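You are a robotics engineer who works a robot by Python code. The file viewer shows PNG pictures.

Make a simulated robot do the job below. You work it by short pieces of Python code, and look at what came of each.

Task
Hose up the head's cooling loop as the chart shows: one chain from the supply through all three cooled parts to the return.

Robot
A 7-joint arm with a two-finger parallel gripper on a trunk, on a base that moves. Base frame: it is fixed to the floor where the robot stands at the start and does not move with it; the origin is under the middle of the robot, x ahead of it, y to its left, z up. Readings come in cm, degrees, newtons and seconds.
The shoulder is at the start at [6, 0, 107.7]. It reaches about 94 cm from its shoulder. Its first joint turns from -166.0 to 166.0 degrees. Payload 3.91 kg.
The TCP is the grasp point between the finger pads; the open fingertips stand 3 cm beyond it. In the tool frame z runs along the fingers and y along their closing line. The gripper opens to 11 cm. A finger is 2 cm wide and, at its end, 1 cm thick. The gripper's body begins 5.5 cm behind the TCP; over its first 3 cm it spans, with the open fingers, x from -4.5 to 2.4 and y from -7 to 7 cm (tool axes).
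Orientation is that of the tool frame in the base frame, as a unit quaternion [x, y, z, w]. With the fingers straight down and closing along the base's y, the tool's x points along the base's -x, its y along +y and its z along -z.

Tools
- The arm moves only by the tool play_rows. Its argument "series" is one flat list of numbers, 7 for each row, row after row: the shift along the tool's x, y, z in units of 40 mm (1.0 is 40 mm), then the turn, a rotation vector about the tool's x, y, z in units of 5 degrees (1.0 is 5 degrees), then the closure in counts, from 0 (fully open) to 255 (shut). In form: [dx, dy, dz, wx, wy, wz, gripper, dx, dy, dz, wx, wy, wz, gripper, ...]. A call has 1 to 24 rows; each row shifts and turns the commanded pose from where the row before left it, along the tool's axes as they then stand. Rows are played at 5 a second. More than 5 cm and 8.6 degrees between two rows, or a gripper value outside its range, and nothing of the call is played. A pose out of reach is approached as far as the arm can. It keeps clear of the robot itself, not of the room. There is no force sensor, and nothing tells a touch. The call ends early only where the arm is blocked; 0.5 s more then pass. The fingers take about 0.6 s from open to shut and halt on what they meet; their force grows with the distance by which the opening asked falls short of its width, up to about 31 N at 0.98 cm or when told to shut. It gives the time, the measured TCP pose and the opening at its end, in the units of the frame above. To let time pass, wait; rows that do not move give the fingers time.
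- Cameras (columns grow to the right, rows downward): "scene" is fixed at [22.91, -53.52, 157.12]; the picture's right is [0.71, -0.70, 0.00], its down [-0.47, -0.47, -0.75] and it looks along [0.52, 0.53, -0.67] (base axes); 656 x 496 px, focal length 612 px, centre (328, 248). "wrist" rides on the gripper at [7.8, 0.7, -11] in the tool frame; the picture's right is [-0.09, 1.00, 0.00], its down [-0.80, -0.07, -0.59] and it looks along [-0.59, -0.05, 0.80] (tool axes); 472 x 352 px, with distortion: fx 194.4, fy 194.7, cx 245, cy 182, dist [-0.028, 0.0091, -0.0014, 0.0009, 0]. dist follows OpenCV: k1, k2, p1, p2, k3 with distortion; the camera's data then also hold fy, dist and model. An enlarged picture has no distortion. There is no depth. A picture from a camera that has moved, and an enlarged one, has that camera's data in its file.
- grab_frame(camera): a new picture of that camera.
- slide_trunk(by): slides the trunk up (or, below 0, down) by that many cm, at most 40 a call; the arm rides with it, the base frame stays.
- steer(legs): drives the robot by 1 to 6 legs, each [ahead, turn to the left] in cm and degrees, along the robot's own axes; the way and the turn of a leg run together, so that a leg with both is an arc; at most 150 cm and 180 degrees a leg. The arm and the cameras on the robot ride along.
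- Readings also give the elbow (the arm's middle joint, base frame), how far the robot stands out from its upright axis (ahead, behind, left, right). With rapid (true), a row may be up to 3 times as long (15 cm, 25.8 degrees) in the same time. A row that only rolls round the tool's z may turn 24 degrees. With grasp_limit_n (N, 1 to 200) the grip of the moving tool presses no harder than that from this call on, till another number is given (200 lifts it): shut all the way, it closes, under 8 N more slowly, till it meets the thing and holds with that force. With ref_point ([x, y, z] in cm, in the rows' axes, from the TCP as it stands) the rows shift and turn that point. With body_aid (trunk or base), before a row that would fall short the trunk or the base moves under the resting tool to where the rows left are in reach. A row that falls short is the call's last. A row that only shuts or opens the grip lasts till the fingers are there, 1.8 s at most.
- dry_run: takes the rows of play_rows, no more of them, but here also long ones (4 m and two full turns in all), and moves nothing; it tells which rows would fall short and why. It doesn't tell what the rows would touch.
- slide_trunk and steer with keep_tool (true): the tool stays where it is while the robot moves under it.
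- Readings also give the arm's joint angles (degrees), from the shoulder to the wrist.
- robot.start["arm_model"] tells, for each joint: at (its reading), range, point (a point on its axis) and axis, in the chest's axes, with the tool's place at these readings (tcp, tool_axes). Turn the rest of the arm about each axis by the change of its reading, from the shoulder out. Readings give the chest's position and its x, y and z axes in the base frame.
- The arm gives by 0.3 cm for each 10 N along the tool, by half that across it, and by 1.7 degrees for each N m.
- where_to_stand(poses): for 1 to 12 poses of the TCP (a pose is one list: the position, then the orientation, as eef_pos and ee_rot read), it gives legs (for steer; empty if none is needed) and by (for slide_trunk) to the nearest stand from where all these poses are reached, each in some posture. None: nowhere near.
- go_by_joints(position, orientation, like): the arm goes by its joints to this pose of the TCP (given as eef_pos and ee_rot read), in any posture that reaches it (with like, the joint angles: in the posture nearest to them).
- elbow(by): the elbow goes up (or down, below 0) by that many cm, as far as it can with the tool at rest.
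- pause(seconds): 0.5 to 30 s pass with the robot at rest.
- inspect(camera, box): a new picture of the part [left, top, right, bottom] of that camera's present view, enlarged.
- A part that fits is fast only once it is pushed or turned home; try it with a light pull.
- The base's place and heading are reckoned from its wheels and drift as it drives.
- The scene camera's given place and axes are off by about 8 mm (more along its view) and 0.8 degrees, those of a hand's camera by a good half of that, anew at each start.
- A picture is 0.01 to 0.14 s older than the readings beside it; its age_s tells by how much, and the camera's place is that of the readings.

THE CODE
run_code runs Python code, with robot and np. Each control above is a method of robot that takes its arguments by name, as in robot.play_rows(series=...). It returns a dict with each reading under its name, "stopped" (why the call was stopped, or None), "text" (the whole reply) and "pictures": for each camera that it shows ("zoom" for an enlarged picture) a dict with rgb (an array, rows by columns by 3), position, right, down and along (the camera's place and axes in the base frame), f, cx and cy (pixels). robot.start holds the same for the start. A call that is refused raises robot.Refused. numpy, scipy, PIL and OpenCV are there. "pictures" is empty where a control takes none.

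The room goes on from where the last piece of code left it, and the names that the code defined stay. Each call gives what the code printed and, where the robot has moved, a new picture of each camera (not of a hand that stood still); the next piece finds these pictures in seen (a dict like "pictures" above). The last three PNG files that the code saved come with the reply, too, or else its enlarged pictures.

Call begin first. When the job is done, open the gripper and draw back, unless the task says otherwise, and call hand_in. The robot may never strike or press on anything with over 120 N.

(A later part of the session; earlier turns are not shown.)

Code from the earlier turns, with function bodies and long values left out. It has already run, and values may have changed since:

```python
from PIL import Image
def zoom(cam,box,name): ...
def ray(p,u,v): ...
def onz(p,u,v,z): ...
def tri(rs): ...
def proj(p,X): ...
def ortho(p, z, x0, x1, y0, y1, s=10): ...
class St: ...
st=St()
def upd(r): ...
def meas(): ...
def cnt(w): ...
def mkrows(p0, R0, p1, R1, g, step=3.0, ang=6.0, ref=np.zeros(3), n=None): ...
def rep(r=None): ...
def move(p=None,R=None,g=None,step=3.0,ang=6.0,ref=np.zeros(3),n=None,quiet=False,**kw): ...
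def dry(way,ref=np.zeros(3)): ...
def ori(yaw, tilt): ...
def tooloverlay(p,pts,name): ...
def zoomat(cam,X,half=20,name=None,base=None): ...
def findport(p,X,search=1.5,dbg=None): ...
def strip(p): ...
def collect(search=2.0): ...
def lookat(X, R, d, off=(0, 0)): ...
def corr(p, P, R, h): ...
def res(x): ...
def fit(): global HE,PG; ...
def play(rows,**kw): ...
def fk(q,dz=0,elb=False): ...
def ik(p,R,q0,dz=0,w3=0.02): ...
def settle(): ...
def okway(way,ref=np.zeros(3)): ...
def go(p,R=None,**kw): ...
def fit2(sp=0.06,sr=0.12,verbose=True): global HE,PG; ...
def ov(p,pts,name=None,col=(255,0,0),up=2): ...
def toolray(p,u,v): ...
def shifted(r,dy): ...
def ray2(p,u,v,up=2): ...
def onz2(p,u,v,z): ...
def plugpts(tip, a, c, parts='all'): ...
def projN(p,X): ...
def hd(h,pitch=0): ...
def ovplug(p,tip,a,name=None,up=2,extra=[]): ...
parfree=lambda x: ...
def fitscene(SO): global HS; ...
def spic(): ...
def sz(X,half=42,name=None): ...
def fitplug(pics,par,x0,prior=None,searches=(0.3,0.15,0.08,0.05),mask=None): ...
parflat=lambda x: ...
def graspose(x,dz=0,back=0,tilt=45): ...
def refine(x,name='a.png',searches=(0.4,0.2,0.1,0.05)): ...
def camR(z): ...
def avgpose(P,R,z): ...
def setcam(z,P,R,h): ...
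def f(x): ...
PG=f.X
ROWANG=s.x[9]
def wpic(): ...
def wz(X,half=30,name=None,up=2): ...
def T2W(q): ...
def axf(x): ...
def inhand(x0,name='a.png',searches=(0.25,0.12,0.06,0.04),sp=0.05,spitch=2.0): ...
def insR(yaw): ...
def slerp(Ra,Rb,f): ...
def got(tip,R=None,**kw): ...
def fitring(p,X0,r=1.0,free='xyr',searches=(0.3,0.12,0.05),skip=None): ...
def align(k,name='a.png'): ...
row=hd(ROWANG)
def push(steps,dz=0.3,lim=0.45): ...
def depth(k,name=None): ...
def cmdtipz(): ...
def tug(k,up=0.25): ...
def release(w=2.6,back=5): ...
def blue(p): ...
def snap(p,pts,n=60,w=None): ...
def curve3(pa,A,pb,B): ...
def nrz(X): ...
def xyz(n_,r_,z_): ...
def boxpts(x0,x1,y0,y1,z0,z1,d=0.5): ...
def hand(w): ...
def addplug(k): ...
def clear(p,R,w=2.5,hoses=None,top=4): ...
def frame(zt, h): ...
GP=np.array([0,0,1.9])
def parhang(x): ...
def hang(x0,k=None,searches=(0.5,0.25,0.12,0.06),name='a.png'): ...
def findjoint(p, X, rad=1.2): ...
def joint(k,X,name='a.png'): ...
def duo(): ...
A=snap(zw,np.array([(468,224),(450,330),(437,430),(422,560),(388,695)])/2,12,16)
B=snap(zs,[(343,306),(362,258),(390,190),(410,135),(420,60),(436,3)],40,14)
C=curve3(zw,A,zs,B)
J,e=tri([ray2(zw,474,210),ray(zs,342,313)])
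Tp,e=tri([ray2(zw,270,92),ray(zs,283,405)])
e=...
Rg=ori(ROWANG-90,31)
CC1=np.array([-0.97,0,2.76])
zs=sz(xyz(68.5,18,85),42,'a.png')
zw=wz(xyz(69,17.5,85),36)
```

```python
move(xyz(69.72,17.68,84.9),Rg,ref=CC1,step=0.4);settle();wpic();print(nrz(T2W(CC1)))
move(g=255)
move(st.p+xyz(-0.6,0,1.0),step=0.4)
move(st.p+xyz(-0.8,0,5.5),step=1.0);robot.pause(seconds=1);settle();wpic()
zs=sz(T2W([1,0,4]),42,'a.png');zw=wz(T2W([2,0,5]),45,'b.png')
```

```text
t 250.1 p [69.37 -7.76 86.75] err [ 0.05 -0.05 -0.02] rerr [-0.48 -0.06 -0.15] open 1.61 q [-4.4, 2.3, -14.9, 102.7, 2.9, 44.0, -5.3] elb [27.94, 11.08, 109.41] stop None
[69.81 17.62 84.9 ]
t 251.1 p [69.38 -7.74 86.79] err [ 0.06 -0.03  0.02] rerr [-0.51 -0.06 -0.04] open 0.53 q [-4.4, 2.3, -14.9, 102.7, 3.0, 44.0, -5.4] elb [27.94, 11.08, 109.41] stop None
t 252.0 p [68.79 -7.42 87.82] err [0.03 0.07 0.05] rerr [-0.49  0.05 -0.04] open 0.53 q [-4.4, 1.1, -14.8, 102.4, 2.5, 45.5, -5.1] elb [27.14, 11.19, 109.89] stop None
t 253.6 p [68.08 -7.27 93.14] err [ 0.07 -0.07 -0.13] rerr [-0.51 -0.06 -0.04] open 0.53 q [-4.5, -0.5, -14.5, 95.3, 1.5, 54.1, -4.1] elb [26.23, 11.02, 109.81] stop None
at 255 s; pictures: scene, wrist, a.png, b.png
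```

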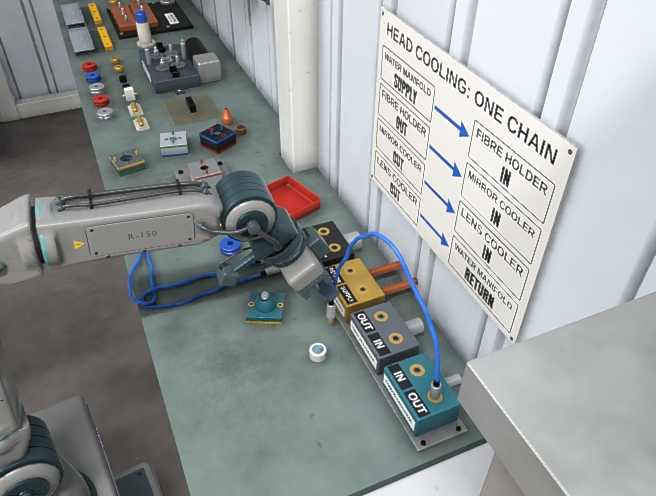

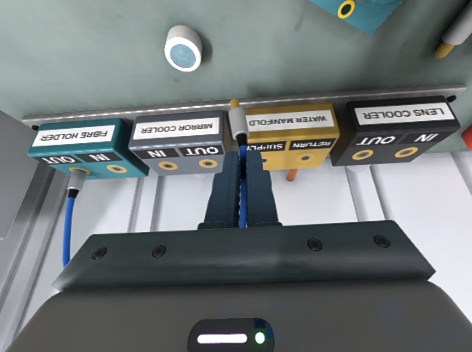

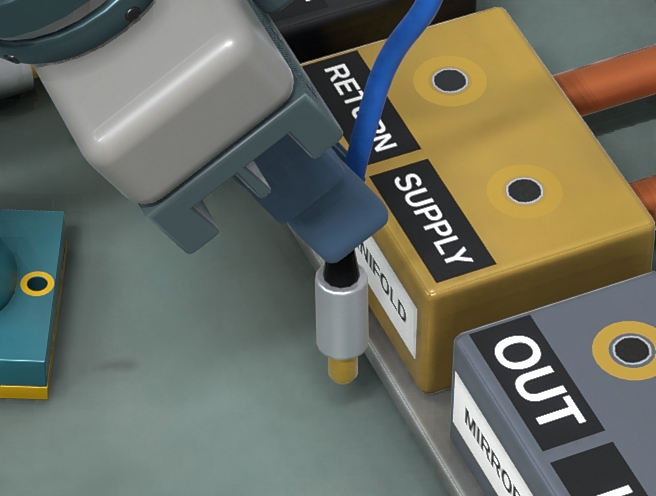

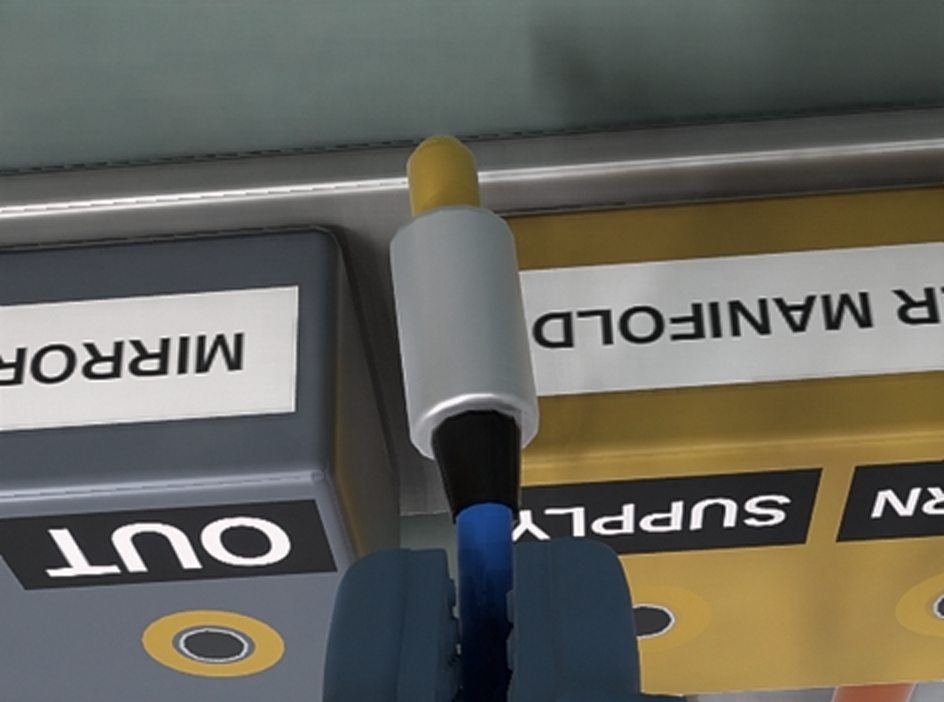

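```python
t0,e=tri([ray2(zw,440,148),ray(zs,343,376)]);print(nrz(t0),e)
xh=hang(np.r_[t0,0,0],None,(0.25,0.12,0.06))
Jt=st.Re.inv().apply(xh[:3]-parhang(xh)[1]*4.7-st.Pe);print('joint in tool',Jt)
move(st.p+[0,0,4.5],step=1.5)
go(PG['MI']+[0,0,4.7+1.0],ori(ROWANG-90,39),ref=Jt,step=1.2,ang=2);robot.pause(seconds=1)
xh=hang(np.r_[PG['MI']+[0,0,1.0],0,0],'MI',(0.5,0.25,0.12,0.06),'b.png')
```

```text
[67.59 17.28 84.55] [0.12, 0.12]
tip nrz [67.55 17.27 84.69] lean [-1.99 -4.38] e 0.007 rel  ring off None
joint in tool [0.66 0.02 4.05]
t 260.2 p [68.03 -7.24 97.86] err [ 0.02 -0.04  0.09] rerr [-0.49  0.05 -0.04] open 0.53 q [-4.2, 0.1, -14.5, 86.9, 1.7, 62.0, -4.1] elb [26.58, 10.95, 109.89] stop None
t 262.7 p [ 70.23 -18.12  96.48] err [ 0.02 -0.    0.13] rerr [-0.51 -0.13 -0.05] open 0.52 q [5.4, 8.0, -19.6, 83.1, 16.8, 52.3, -23.3] elb [31.08, 8.65, 108.92] stop None
tip nrz [74.18  7.82 88.11] lean [-1.53 -5.4 ] e 0.008 rel [ 0.11 -0.49  1.03] ring off [ 0.05 -0.02  0.  ]
at 264 s; pictures: scene, wrist, a.png, b.png
```

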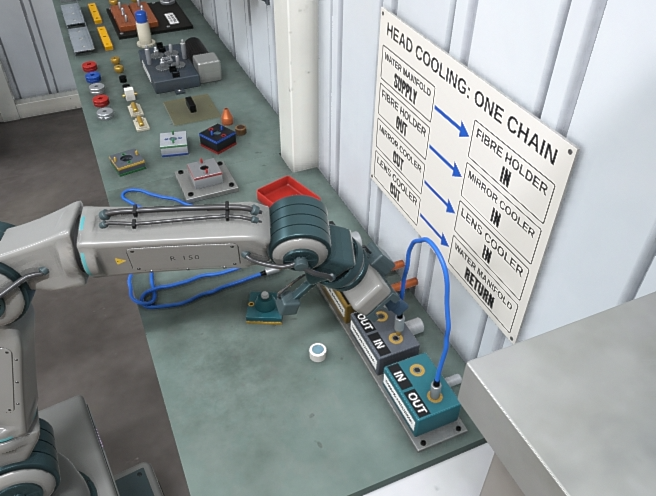

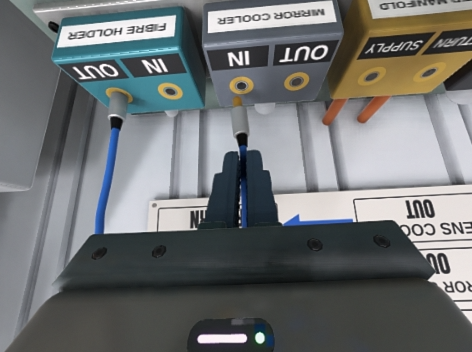

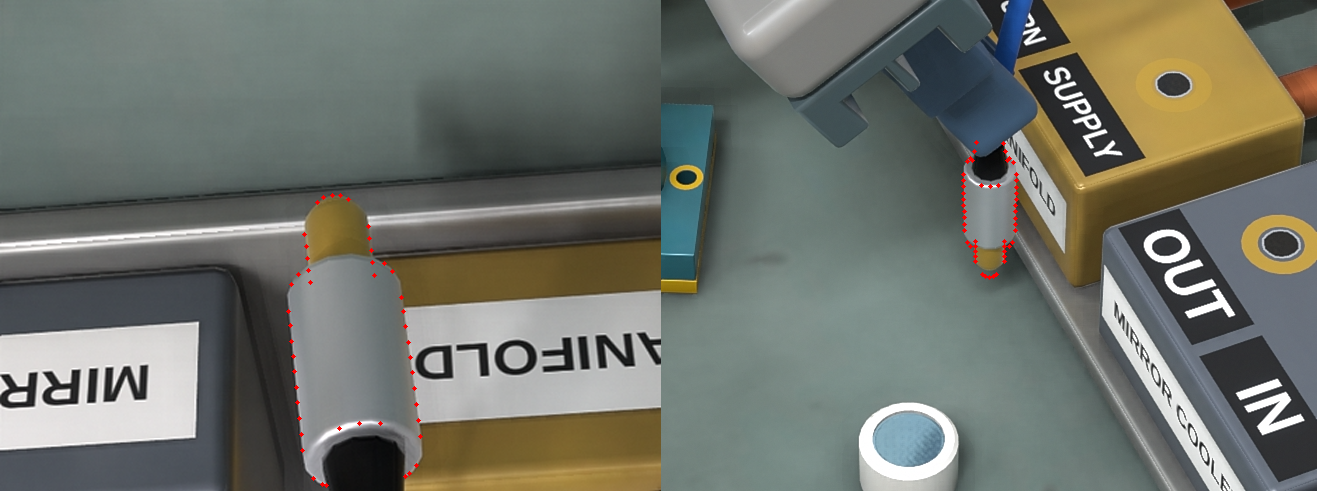

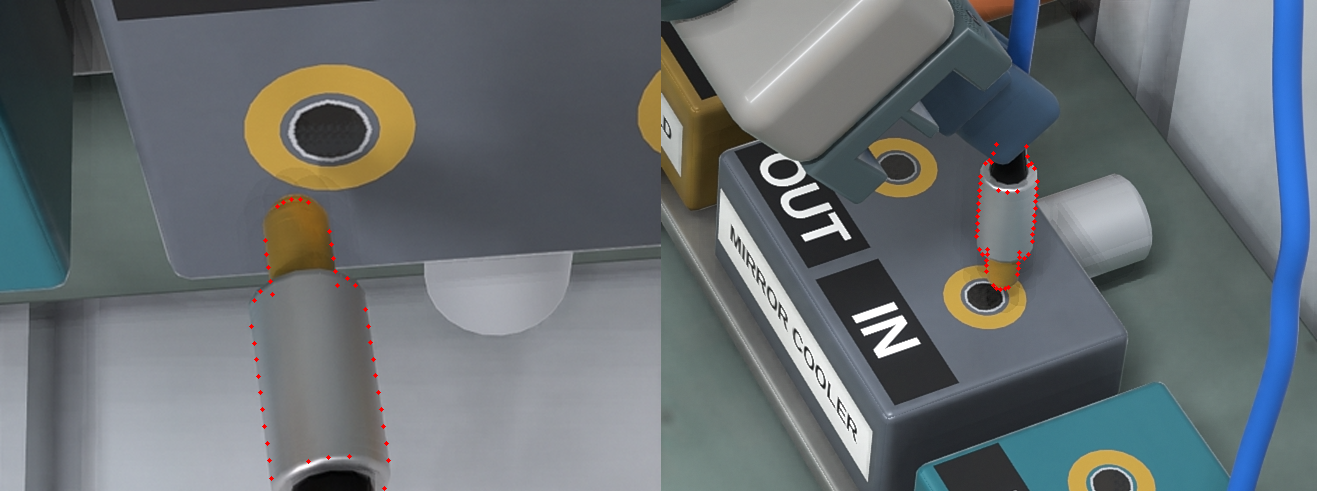

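```python
d=PG['MI']+[0,0,0.35]-xh[:3]
move(st.p+d,step=0.3);robot.pause(seconds=0.8)
xh=hang(np.r_[xh[:3]+d,xh[3:]],'MI',(0.25,0.12,0.06))
d=PG['MI']+[0,0,-0.2]-xh[:3]
move(st.p+np.r_[d[:2],0],quiet=True);move(st.p+[0,0,d[2]],step=0.2)
xh=hang(np.r_[PG['MI']+[0,0,-0.2],xh[3:]],'MI',(0.25,0.12,0.06))
Jw=xh[:3]-parhang(xh)[1]*4.7;d=PG['MI']-Jw;d[2]=0;print(nrz(d))
move(st.p+d,step=0.2)
xh=hang(np.r_[PG['MI']+[0,0,-0.2],0,0],'MI',(0.25,0.12,0.06))
for i in range(2):
    move(st.p+[0,0,-0.2]);xh=hang(np.r_[xh[:3]+[0,0,-0.15],xh[3:]],'MI',(0.25,0.12,0.06),'b.png')
```

```text
t 267.4 p [ 70.35 -17.63  95.6 ] err [ 0.07 -0.01 -0.06] rerr [-0.51 -0.13 -0.05] open 0.52 q [4.8, 7.4, -19.3, 85.0, 16.2, 50.8, -22.8] elb [30.72, 8.87, 108.99] stop None
tip nrz [74.08  8.38 87.4 ] lean [-0.79 -4.94] e 0.009 rel [0.02 0.08 0.32] ring off [-0.04 -0.01  0.  ]
t 270.7 p [ 70.29 -17.79  95.16] err [ 0.05 -0.11  0.02] rerr [-0.51 -0.13 -0.05] open 0.52 q [4.9, 7.4, -19.3, 85.9, 16.5, 50.0, -23.2] elb [30.72, 8.87, 108.99] stop None
tip nrz [74.04  8.38 86.9 ] lean [-0.7  -2.93] e 0.009 rel [-0.03  0.08 -0.17] ring off [ 0.08 -0.04  0.  ]
[-0.03 -0.32  0.  ]
t 272.0 p [ 70.07 -18.18  95.25] err [-0.02 -0.21  0.11] rerr [-0.51 -0.13 -0.05] open 0.52 q [5.3, 7.5, -19.4, 85.7, 17.0, 50.2, -23.9] elb [31.03, 8.89, 108.88] stop None
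tip nrz [74.09  8.3  86.86] lean [-0.2   0.74] e 0.012 rel [ 0.02 -0.   -0.21] ring off [-0.02 -0.01  0.  ]
t 273.4 p [ 70.27 -18.01  94.94] err [ 0.18 -0.04  0.  ] rerr [-0.51 -0.13 -0.05] open 0.52 q [5.2, 7.5, -19.3, 85.9, 16.9, 49.9, -23.7] elb [31.03, 8.89, 108.88] stop None
tip nrz [74.08  8.3  86.83] lean [-0.13 -0.19] e 0.012 rel [ 0.02 -0.01 -0.25] ring off [-0.04  0.01  0.  ]
t 274.4 p [ 70.15 -17.88  94.94] err [0.06 0.09 0.2 ] rerr [-0.51 -0.13 -0.05] open 0.52 q [5.2, 7.4, -19.3, 86.2, 16.9, 49.5, -23.8] elb [30.68, 8.83, 108.82] stop None
tip nrz [74.07  8.31 86.76] lean [-0.08 -0.08] e 0.010 rel [ 0.   -0.   -0.32] ring off [-0.08  0.01  0.  ]
at 275 s; pictures: scene, wrist, a.png, b.png
```

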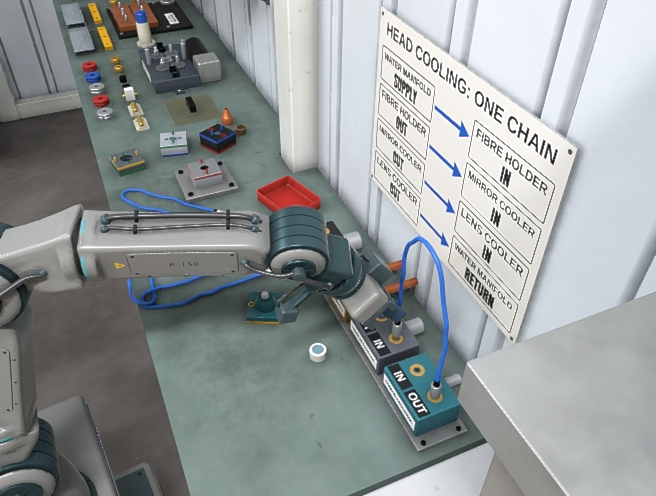

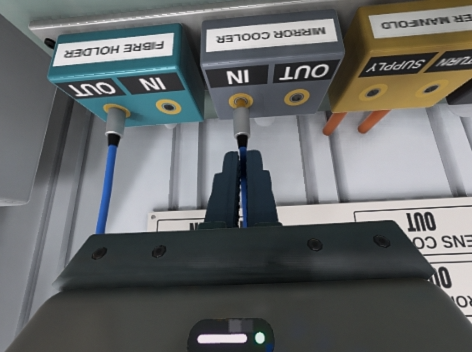

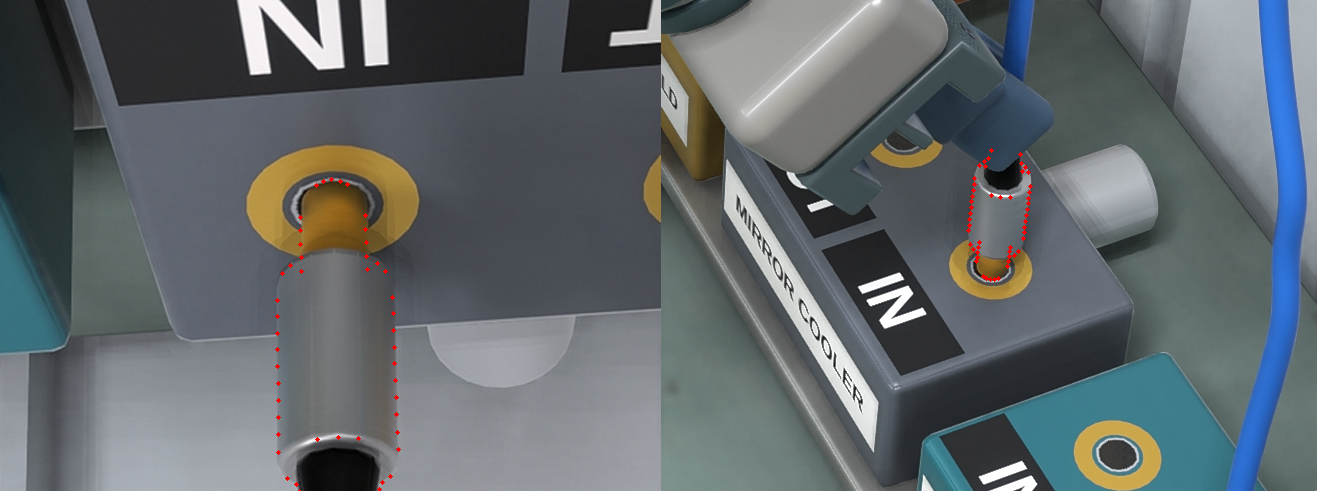

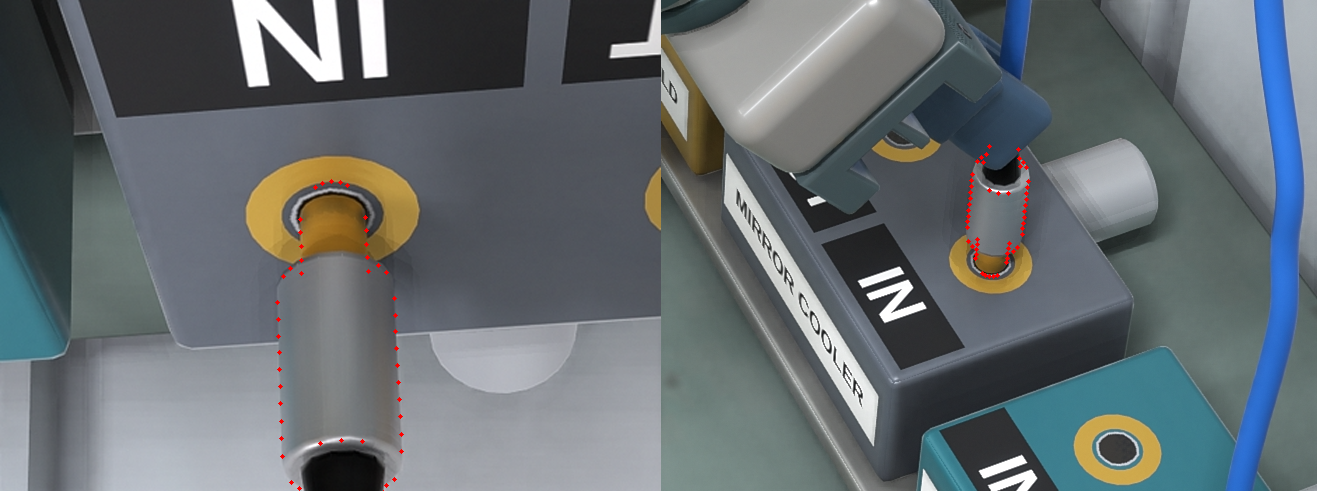

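```python
def seat(k,x0,name='a.png',searches=(0.3,0.15,0.07,0.04),scene=True):
    # pose of a plug standing in port k: depth and two lean angles
    settle();c=PG[k]+[0,0,1.6];zw=wz(c,36);zs=sz(c,42)
    xr,er=fitring(zw,PG[k],1.05,'xy');off=xr[:3]-PG[k]
    if er<0.02 and np.linalg.norm(off)<0.45: zw['position']=zw['position']-off
    def par(x):
        a=parhang(np.r_[0,0,0,x[1],x[2]])[1];return PG[k]+xyz(x[3],x[4],0)+a*x[0],a
    def mask(p,P_):
        m=np.ones(len(P_));m[:10]=0;m[-5:]=0;return m
    x,e=fitplug([zw,zs] if scene else [zw],par,np.r_[x0[:3],0,0],prior=lambda x:[x[3]/0.02,x[4]/0.02]+([] if scene else [x[1]/1.0]),searches=searches,mask=mask)
    a=ovplug(zw,*par(x),up=1.4);b=ovplug(zs,*par(x),up=1);H=min(a.shape[0],b.shape[0]);Image.fromarray(np.hstack([a[:H],b[:H]])).save(name)
    print(k,'depth %.2f'%x[0],'lean',x[1:3],'off',x[3:],'e %.3f'%e,'err',nrz(st.Pe-st.p));return x
xs=seat('MI',[0.35,0,0])
for i in range(5):
    move(st.p+[0,0,-0.15],quiet=True);xs=seat('MI',xs+[0.08,0,0,0,0],'b.png')
    if np.abs(xs[1:3]).max()>4 or xs[0]>0.8: break
```

```text
MI depth 0.35 lean [-0.69 -0.33] off [-0.02 -0.01] e 0.004 err [ 0.02 -0.02  0.18]
MI depth 0.43 lean [-0.32 -0.41] off [-0.02 -0.01] e 0.005 err [0.06 0.02 0.19]
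MI depth 0.48 lean [-1.39  0.03] off [-0.01 -0.02] e 0.005 err [ 0.16 -0.1   0.28]
MI depth 0.70 lean [-1.18  0.12] off [-0.02 -0.01] e 0.005 err [ 0.06 -0.09  0.25]
MI depth 0.72 lean [-0.56  0.35] off [-0.02 -0.01] e 0.002 err [-0.04 -0.02  0.28]
MI depth 0.77 lean [-0.01  0.5 ] off [-0.02 -0.01] e 0.004 err [-0.03 -0.02  0.32]
at 280 s; pictures: scene, wrist, a.png, b.png
```

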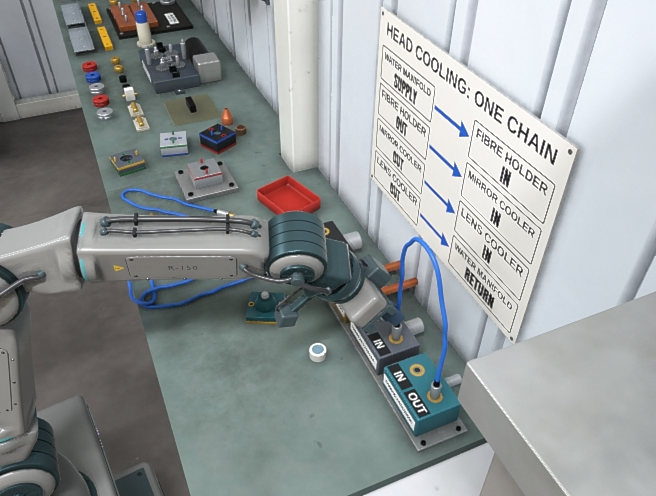

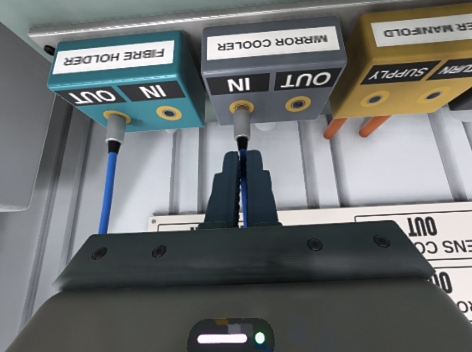

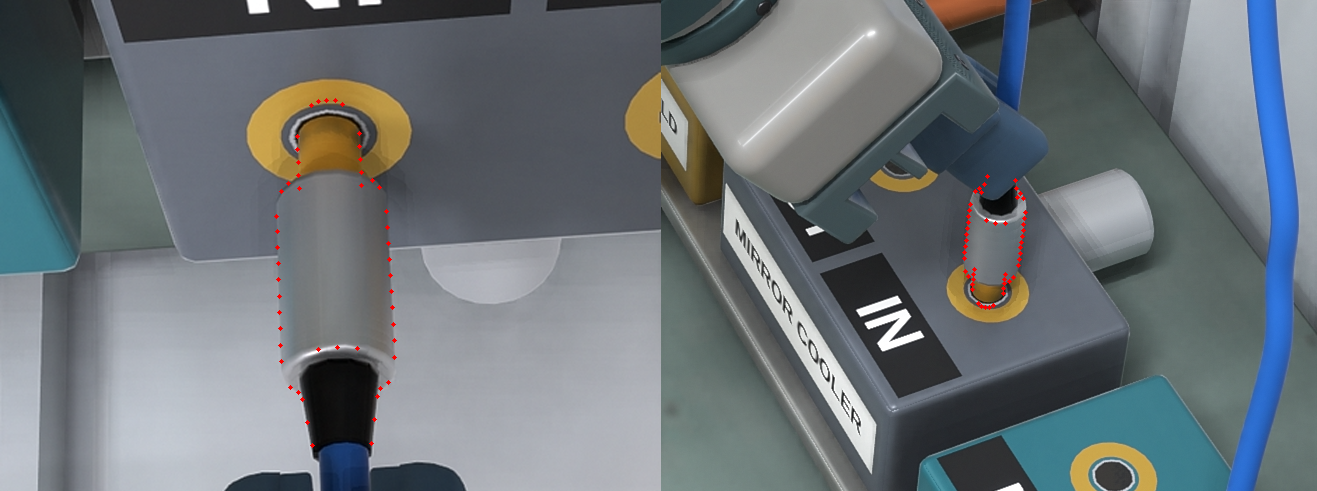

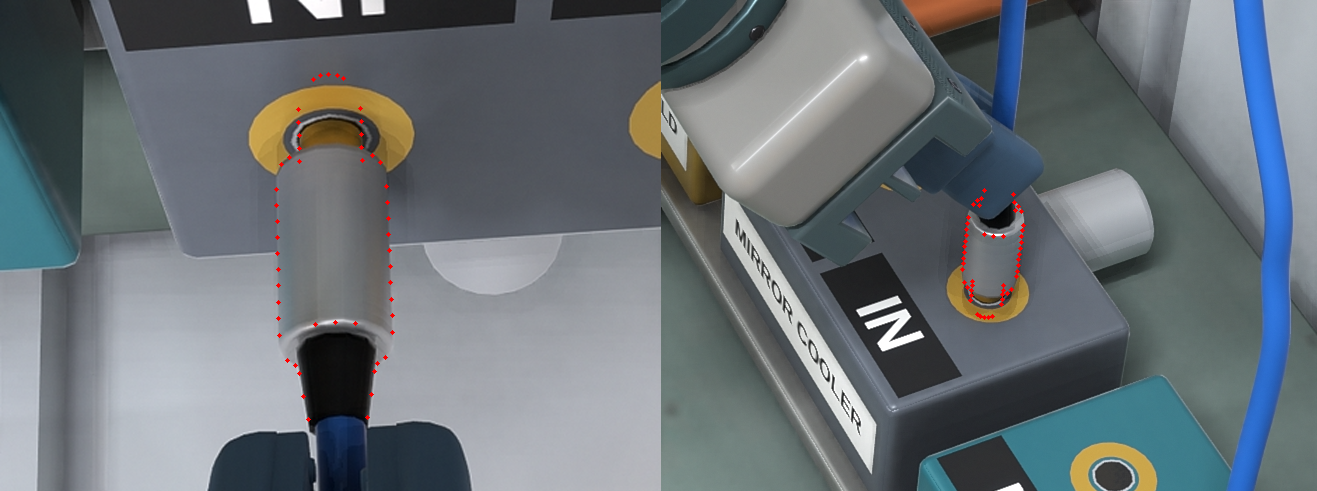

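```python
move(st.p+[0,0,0.28],quiet=True);xs=seat('MI',xs)
move(g=cnt(2.3),quiet=True);xs=seat('MI',xs,'b.png')
```

```text
MI depth 0.78 lean [0.14 0.42] off [-0.03 -0.02] e 0.004 err [ 0.05 -0.14  0.16]
MI depth 0.77 lean [0.06 0.63] off [-0.03 -0.01] e 0.004 err [ 0.05 -0.08  0.02]
at 283 s; pictures: scene, wrist, a.png, b.png
```

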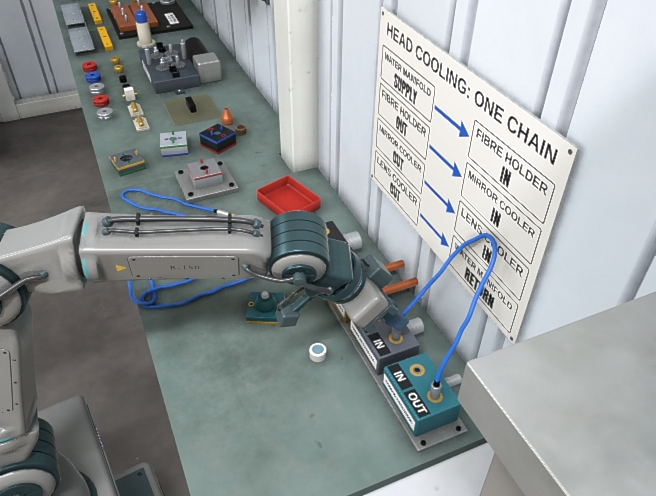

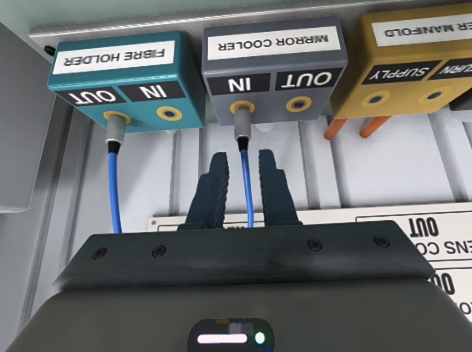

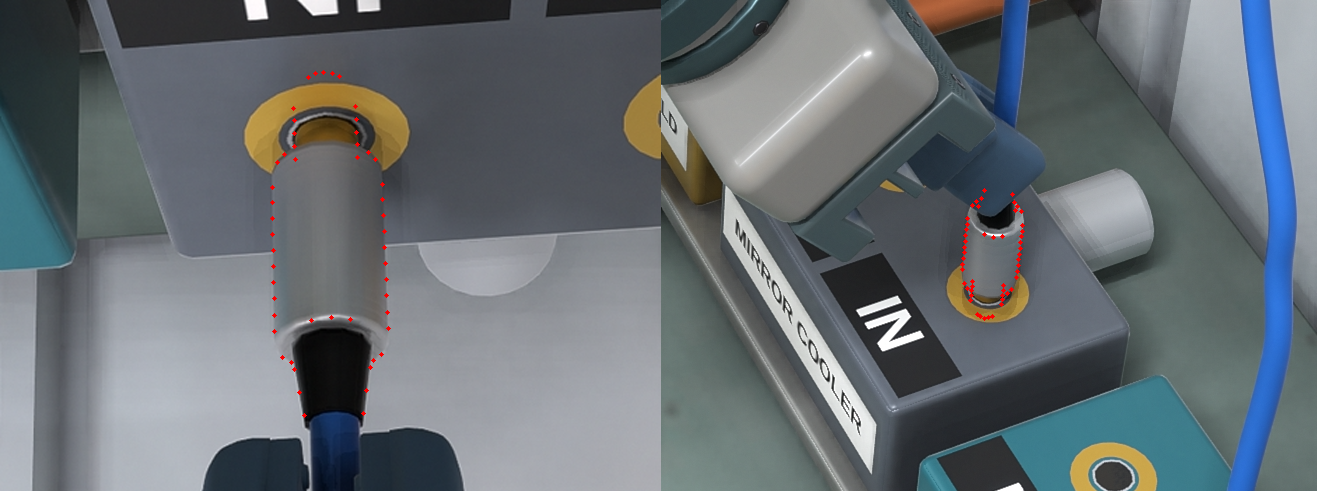

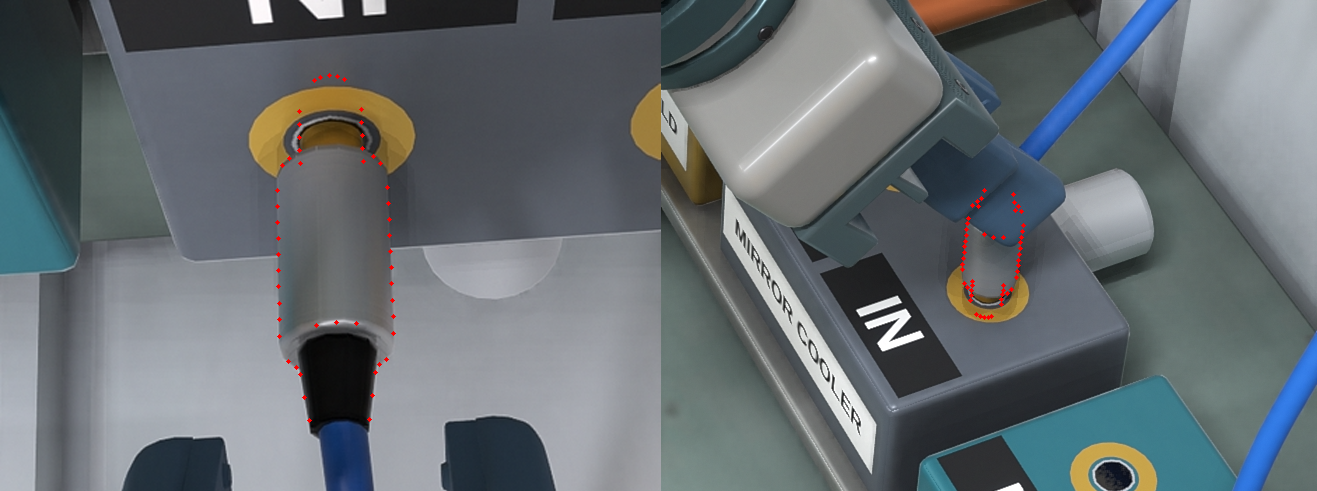

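```python
def home(k,start_depth=None):
    # held plug is in the bore: push until the detent is passed
    for i in range(12):
        dz=0.3 if cmdtipz()>-1.3 else 0.14
        move(st.p+[0,0,-dz],quiet=True);settle();d=depth(k);e=nrz(st.Pe-st.p)
        print('cmd %.2f depth %.2f'%(cmdtipz(),d),'err',e)
        if d>1.24 or e[2]>1.0: break
    move(st.p+[0,0,-0.1],quiet=True);settle();d=depth(k,'a.png');print('final depth %.2f'%d,nrz(st.Pe-st.p));return d
def regrip(k,dep,yaw=None):
    st.ih=np.array([1.80,0,4.28,45,0]);st.tip=st.ih[:3].copy();st.ax=axf(st.ih)
    R=ori(ROWANG-90 if yaw is None else yaw,45)
    got(PG[k]+[0,0,-dep],R,step=0.8,ang=2,g=cnt(2.3));settle()
    z=wz(PG[k]+[0,0,1.2],36);x,e=fitring(z,PG[k],1.05,'xy');d=x[:3]-[0,0,dep]-T2W(st.tip);print('fix',nrz(d),e)
    ovplug(z,T2W(st.tip),st.Re.apply(st.ax),'c.png')
    if e<0.02 and np.linalg.norm(d)<0.5: move(st.p+(d@row)*row,quiet=True)
    move(g=255)
    def mask(p,P_):
        m=np.ones(len(P_));m[:30]=0;m[-5:]=0;return m
    settle();z=wz(PG[k]+[0,0,1.2],36);P,R=st.Pe,st.Re
    par=lambda x:(P+R.apply(st.tip+st.ax*x[0]+[0,x[1],0]),R.apply(st.ax))
    x,e=fitplug([z],par,[0,0],searches=(0.25,0.12,0.06),mask=mask);print('in hand shift',x)
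    st.tip=st.tip+st.ax*x[0]+[0,x[1],0];print('depth',round(depth(k,'c.png'),2))
regrip('MI',0.77)
d=home('MI')
```

```text
t 284.1 p [ 70.55 -18.3   90.74] err [ 0.07 -0.11  0.13] rerr [-0.4   0.08  0.02] open 2.29 q [6.4, 6.1, -17.9, 97.0, 23.6, 35.4, -31.2] elb [29.66, 9.34, 109.26] stop None
fix [ 0.08  0.07 -0.08] 0.0059364071644917304
t 285.6 p [ 70.63 -18.27  90.75] err [ 0.13 -0.14  0.14] rerr [-0.4   0.08  0.02] open 1.25 q [6.3, 6.2, -17.9, 96.9, 23.4, 35.5, -30.9] elb [30.01, 9.17, 108.93] stop None
in hand shift [ 0.01 -0.01]
depth 0.71
cmd -1.08 depth 0.72 err [ 0.14 -0.14  0.38]
cmd -1.38 depth 0.75 err [ 0.1  -0.03  0.48]
cmd -1.52 depth 0.81 err [ 0.08 -0.03  0.57]
cmd -1.66 depth 0.86 err [ 0.08 -0.04  0.75]
cmd -1.80 depth 1.12 err [ 0.13 -0.09  0.6 ]
cmd -1.94 depth 1.27 err [0.14 0.03 0.68]
final depth 1.27 [0.12 0.07 0.76]
at 293 s; pictures: scene, wrist, c.png, a.png
```

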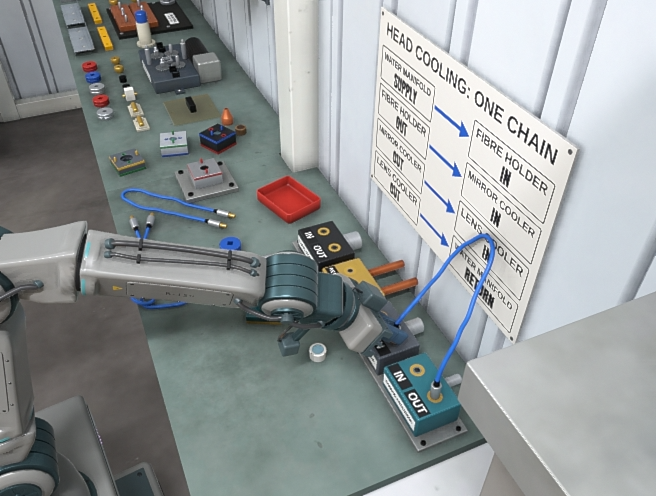

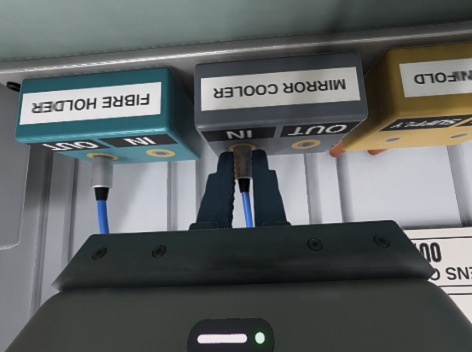

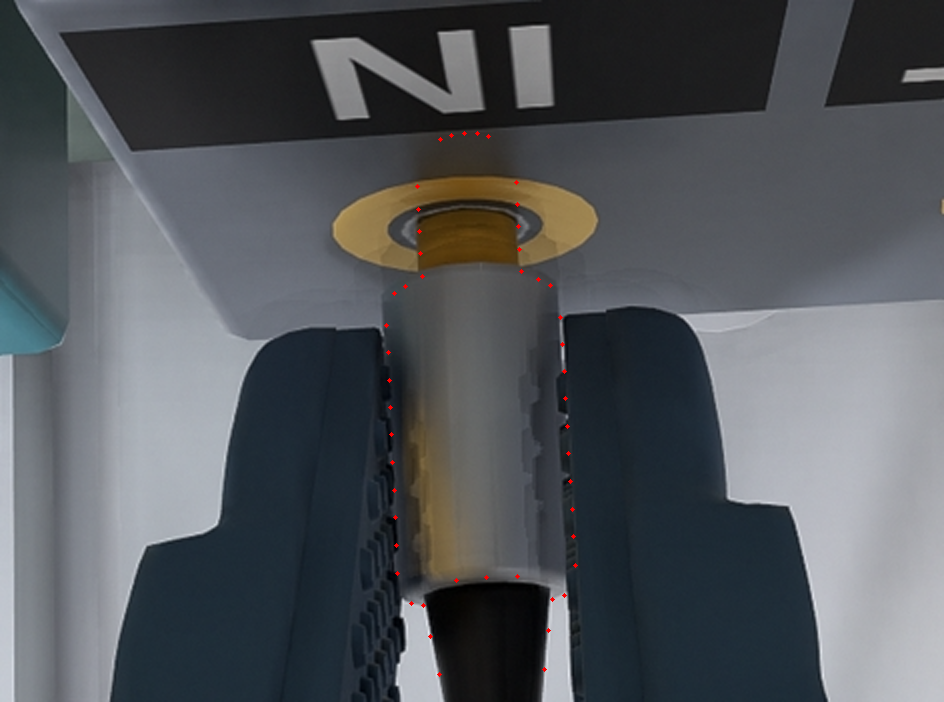

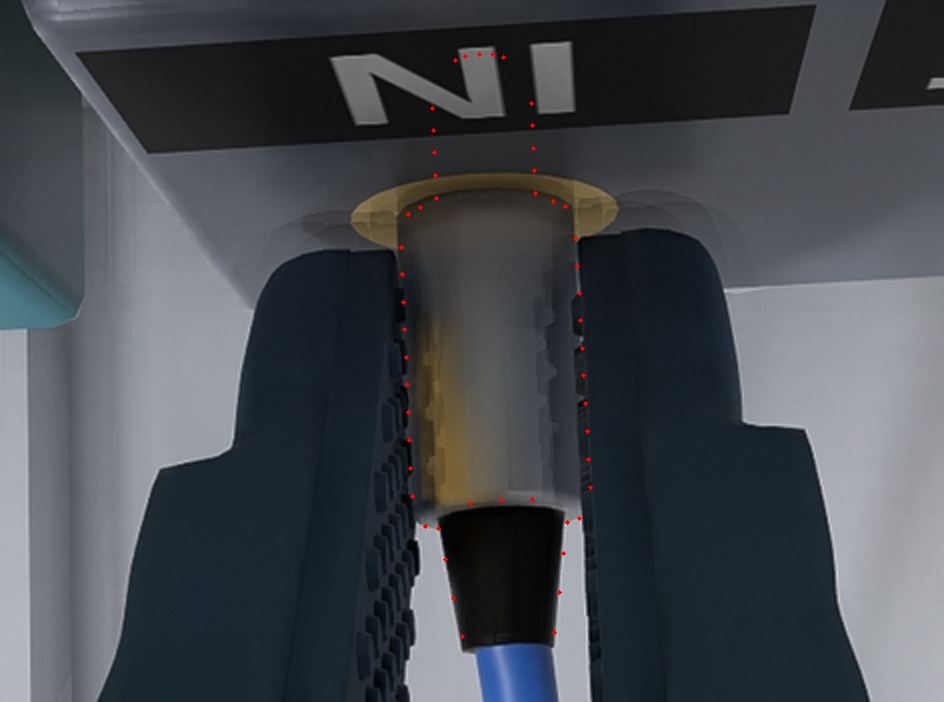

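```python
d=tug('MI')
release()
go(xyz(65.5,3.0,93),ori(ROWANG-90,42),ref=GP,g=cnt(6))
seat('MI',[1.3,0,0],'a.png');seat('FO',[1.3,0,0],'b.png')
wz(PG['FO']+[0,0,1],30,'c.png');
```

```text
cmd tip z -1.13 tip z -1.26 err n,row,z [ 0.26 -0.05 -0.12] rerr [-0.23  0.54 -0.05] 1.25
depth under pull 1.25
t 297.8 p [ 67.14 -16.84  93.85] err [-0.06  0.02 -0.14] rerr [-0.82 -0.2  -0.  ] open 2.65 q [6.0, 0.1, -18.0, 98.4, 19.1, 39.0, -27.9] elb [26.42, 10.36, 109.95] stop None
t 298.9 p [ 61.06 -20.08  94.49] err [0.03 0.17 0.08] rerr [-0.66 -0.31  0.07] open 5.97 q [10.2, -2.3, -22.5, 98.8, 22.9, 46.4, -37.1] elb [24.44, 10.82, 109.82] stop None
MI depth 1.32 lean [-0.1  -1.09] off [-0.01 -0.  ] e 0.002 err [0.11 0.15 0.05]
FO depth 1.27 lean [-0.74 -2.35] off [-0.02  0.01] e 0.003 err [0.12 0.15 0.05]
at 300 s; pictures: scene, wrist, a.png, b.png, c.png
```

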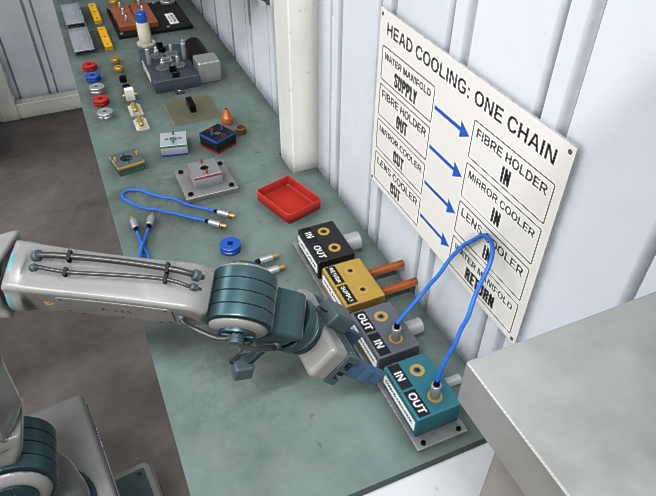

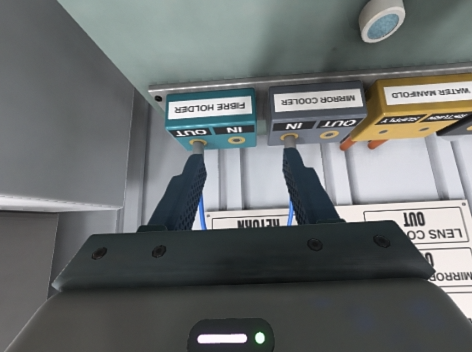

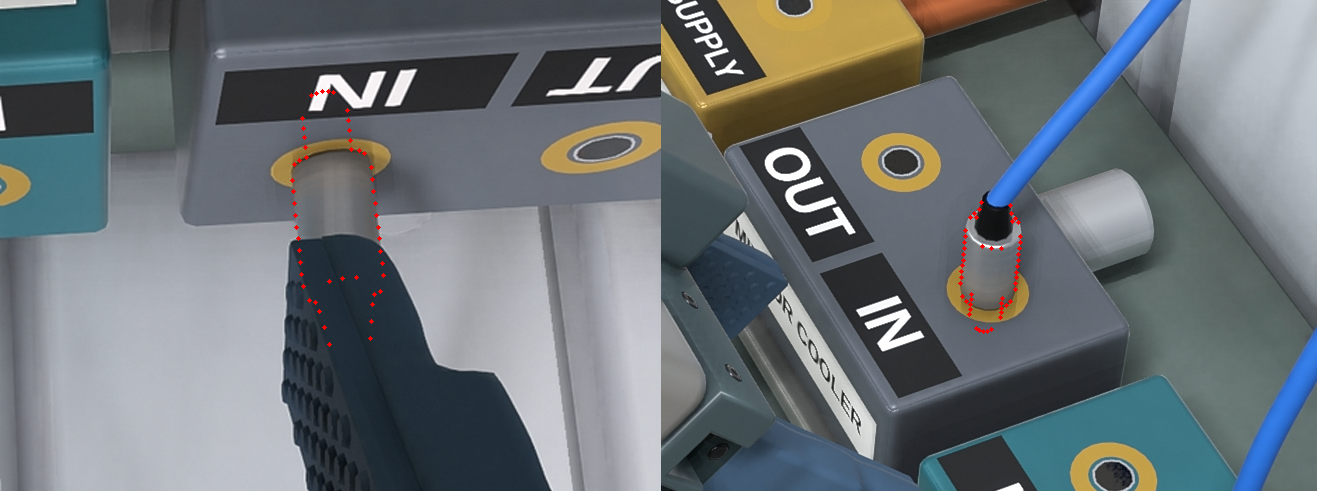

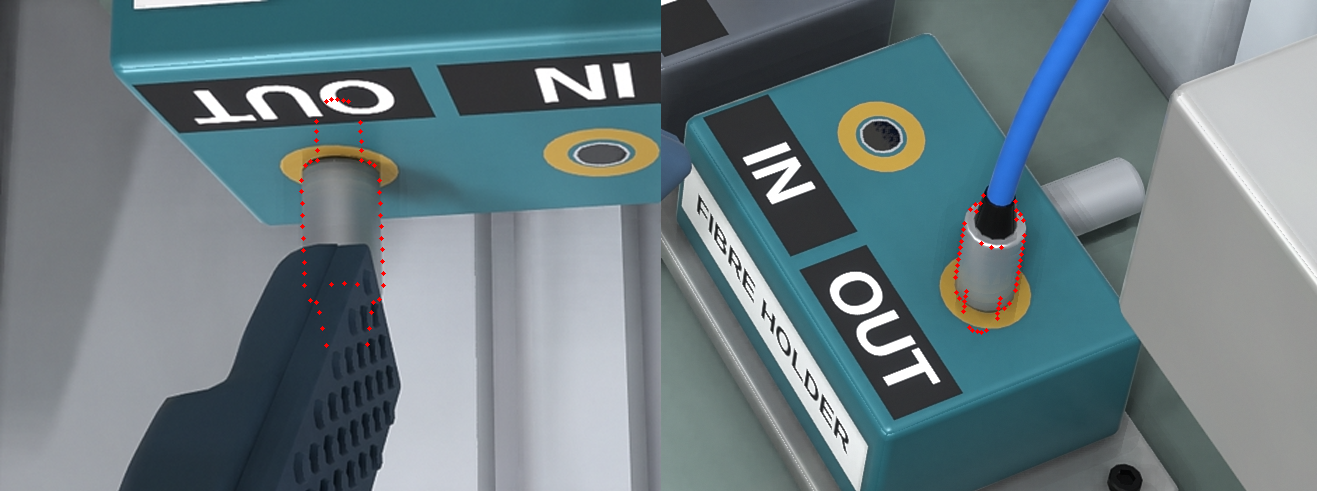

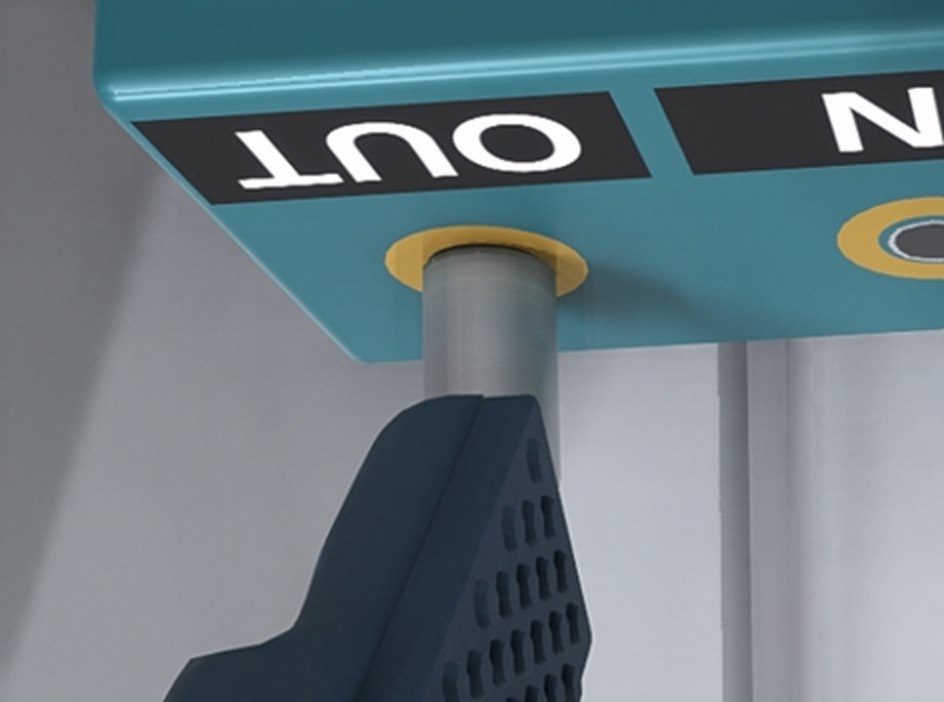

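```python
go(PG['FO']+xyz(-4,0,5.5),ori(-25,45),ref=GP,g=cnt(2.3))
regrip('FO',1.27,-25)
move(st.p+[0,0,-0.3],quiet=True);move(st.p+[0,0,-0.3],quiet=True);settle();print(depth('FO'),nrz(st.Pe-st.p))
move(st.p+[0,0,0.5],quiet=True)
release()
seat('FO',[1.3,0,0],'a.png')
addplug('MI')
go(xyz(56,8,102),ori(-21,30),g=0)
go(xyz(46,40,104),ori(-21,-10));settle()
w=wpic();Image.fromarray(ortho(w,82.7,40,85,0,55,16)).save('b.png')
wz(xyz(41.5,34,82.7),36,'c.png');
```

```text
t 300.9 p [ 63.19 -27.1   94.  ] err [0.05 0.18 0.08] rerr [-0.49 -0.04  0.18] open 2.25 q [14.4, 7.1, -25.2, 90.8, 32.2, 45.2, -43.4] elb [29.54, 7.41, 109.24] stop None
t 302.8 p [ 66.63 -28.57  90.26] err [ 0.12 -0.03  0.15] rerr [-0.58 -0.28  0.28] open 2.25 q [15.2, 12.6, -23.7, 90.2, 36.4, 41.1, -46.1] elb [32.56, 5.89, 108.41] stop None
fix [-0.12  0.05 -0.17] 0.0025596920706953577
t 304.1 p [ 66.63 -28.53  90.22] err [ 0.11 -0.04  0.11] rerr [-0.48 -0.3   0.33] open 1.27 q [15.2, 12.5, -23.7, 90.2, 36.5, 41.1, -46.2] elb [32.43, 5.65, 108.43] stop None
in hand shift [ 0.13 -0.03]
depth 1.18
1.2802196384473206 [ 0.09 -0.05  0.55]
t 308.6 p [ 63.42 -26.89  94.32] err [0.1  0.11 0.28] rerr [-0.59 -0.33 -0.34] open 2.66 q [14.2, 6.7, -24.9, 90.8, 31.3, 44.9, -42.1] elb [29.1, 7.78, 109.14] stop None
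FO depth 1.33 lean [-0.38 -0.29] off [-0.02 -0.01] e 0.004 err [0.1  0.07 0.21]
t 310.9 p [ 55.35 -12.44 102.04] err [0.21 0.19 0.04] rerr [-0.41 -0.23 -0.33] open 10.99 q [7.7, -10.3, -17.0, 89.8, 6.4, 71.0, -19.0] elb [19.69, 12.78, 109.58] stop None
t 315.3 p [ 57.13  20.75 103.6 ] err [-0.16 -0.08 -0.4 ] rerr [-0.15 -0.87 -0.06] open 10.99 q [37.3, 7.0, 71.5, 69.3, -0.5, 115.2, 40.8] elb [29.66, 10.69, 109.44] stop None
at 316 s; pictures: scene, wrist, a.png, b.png, c.png
```

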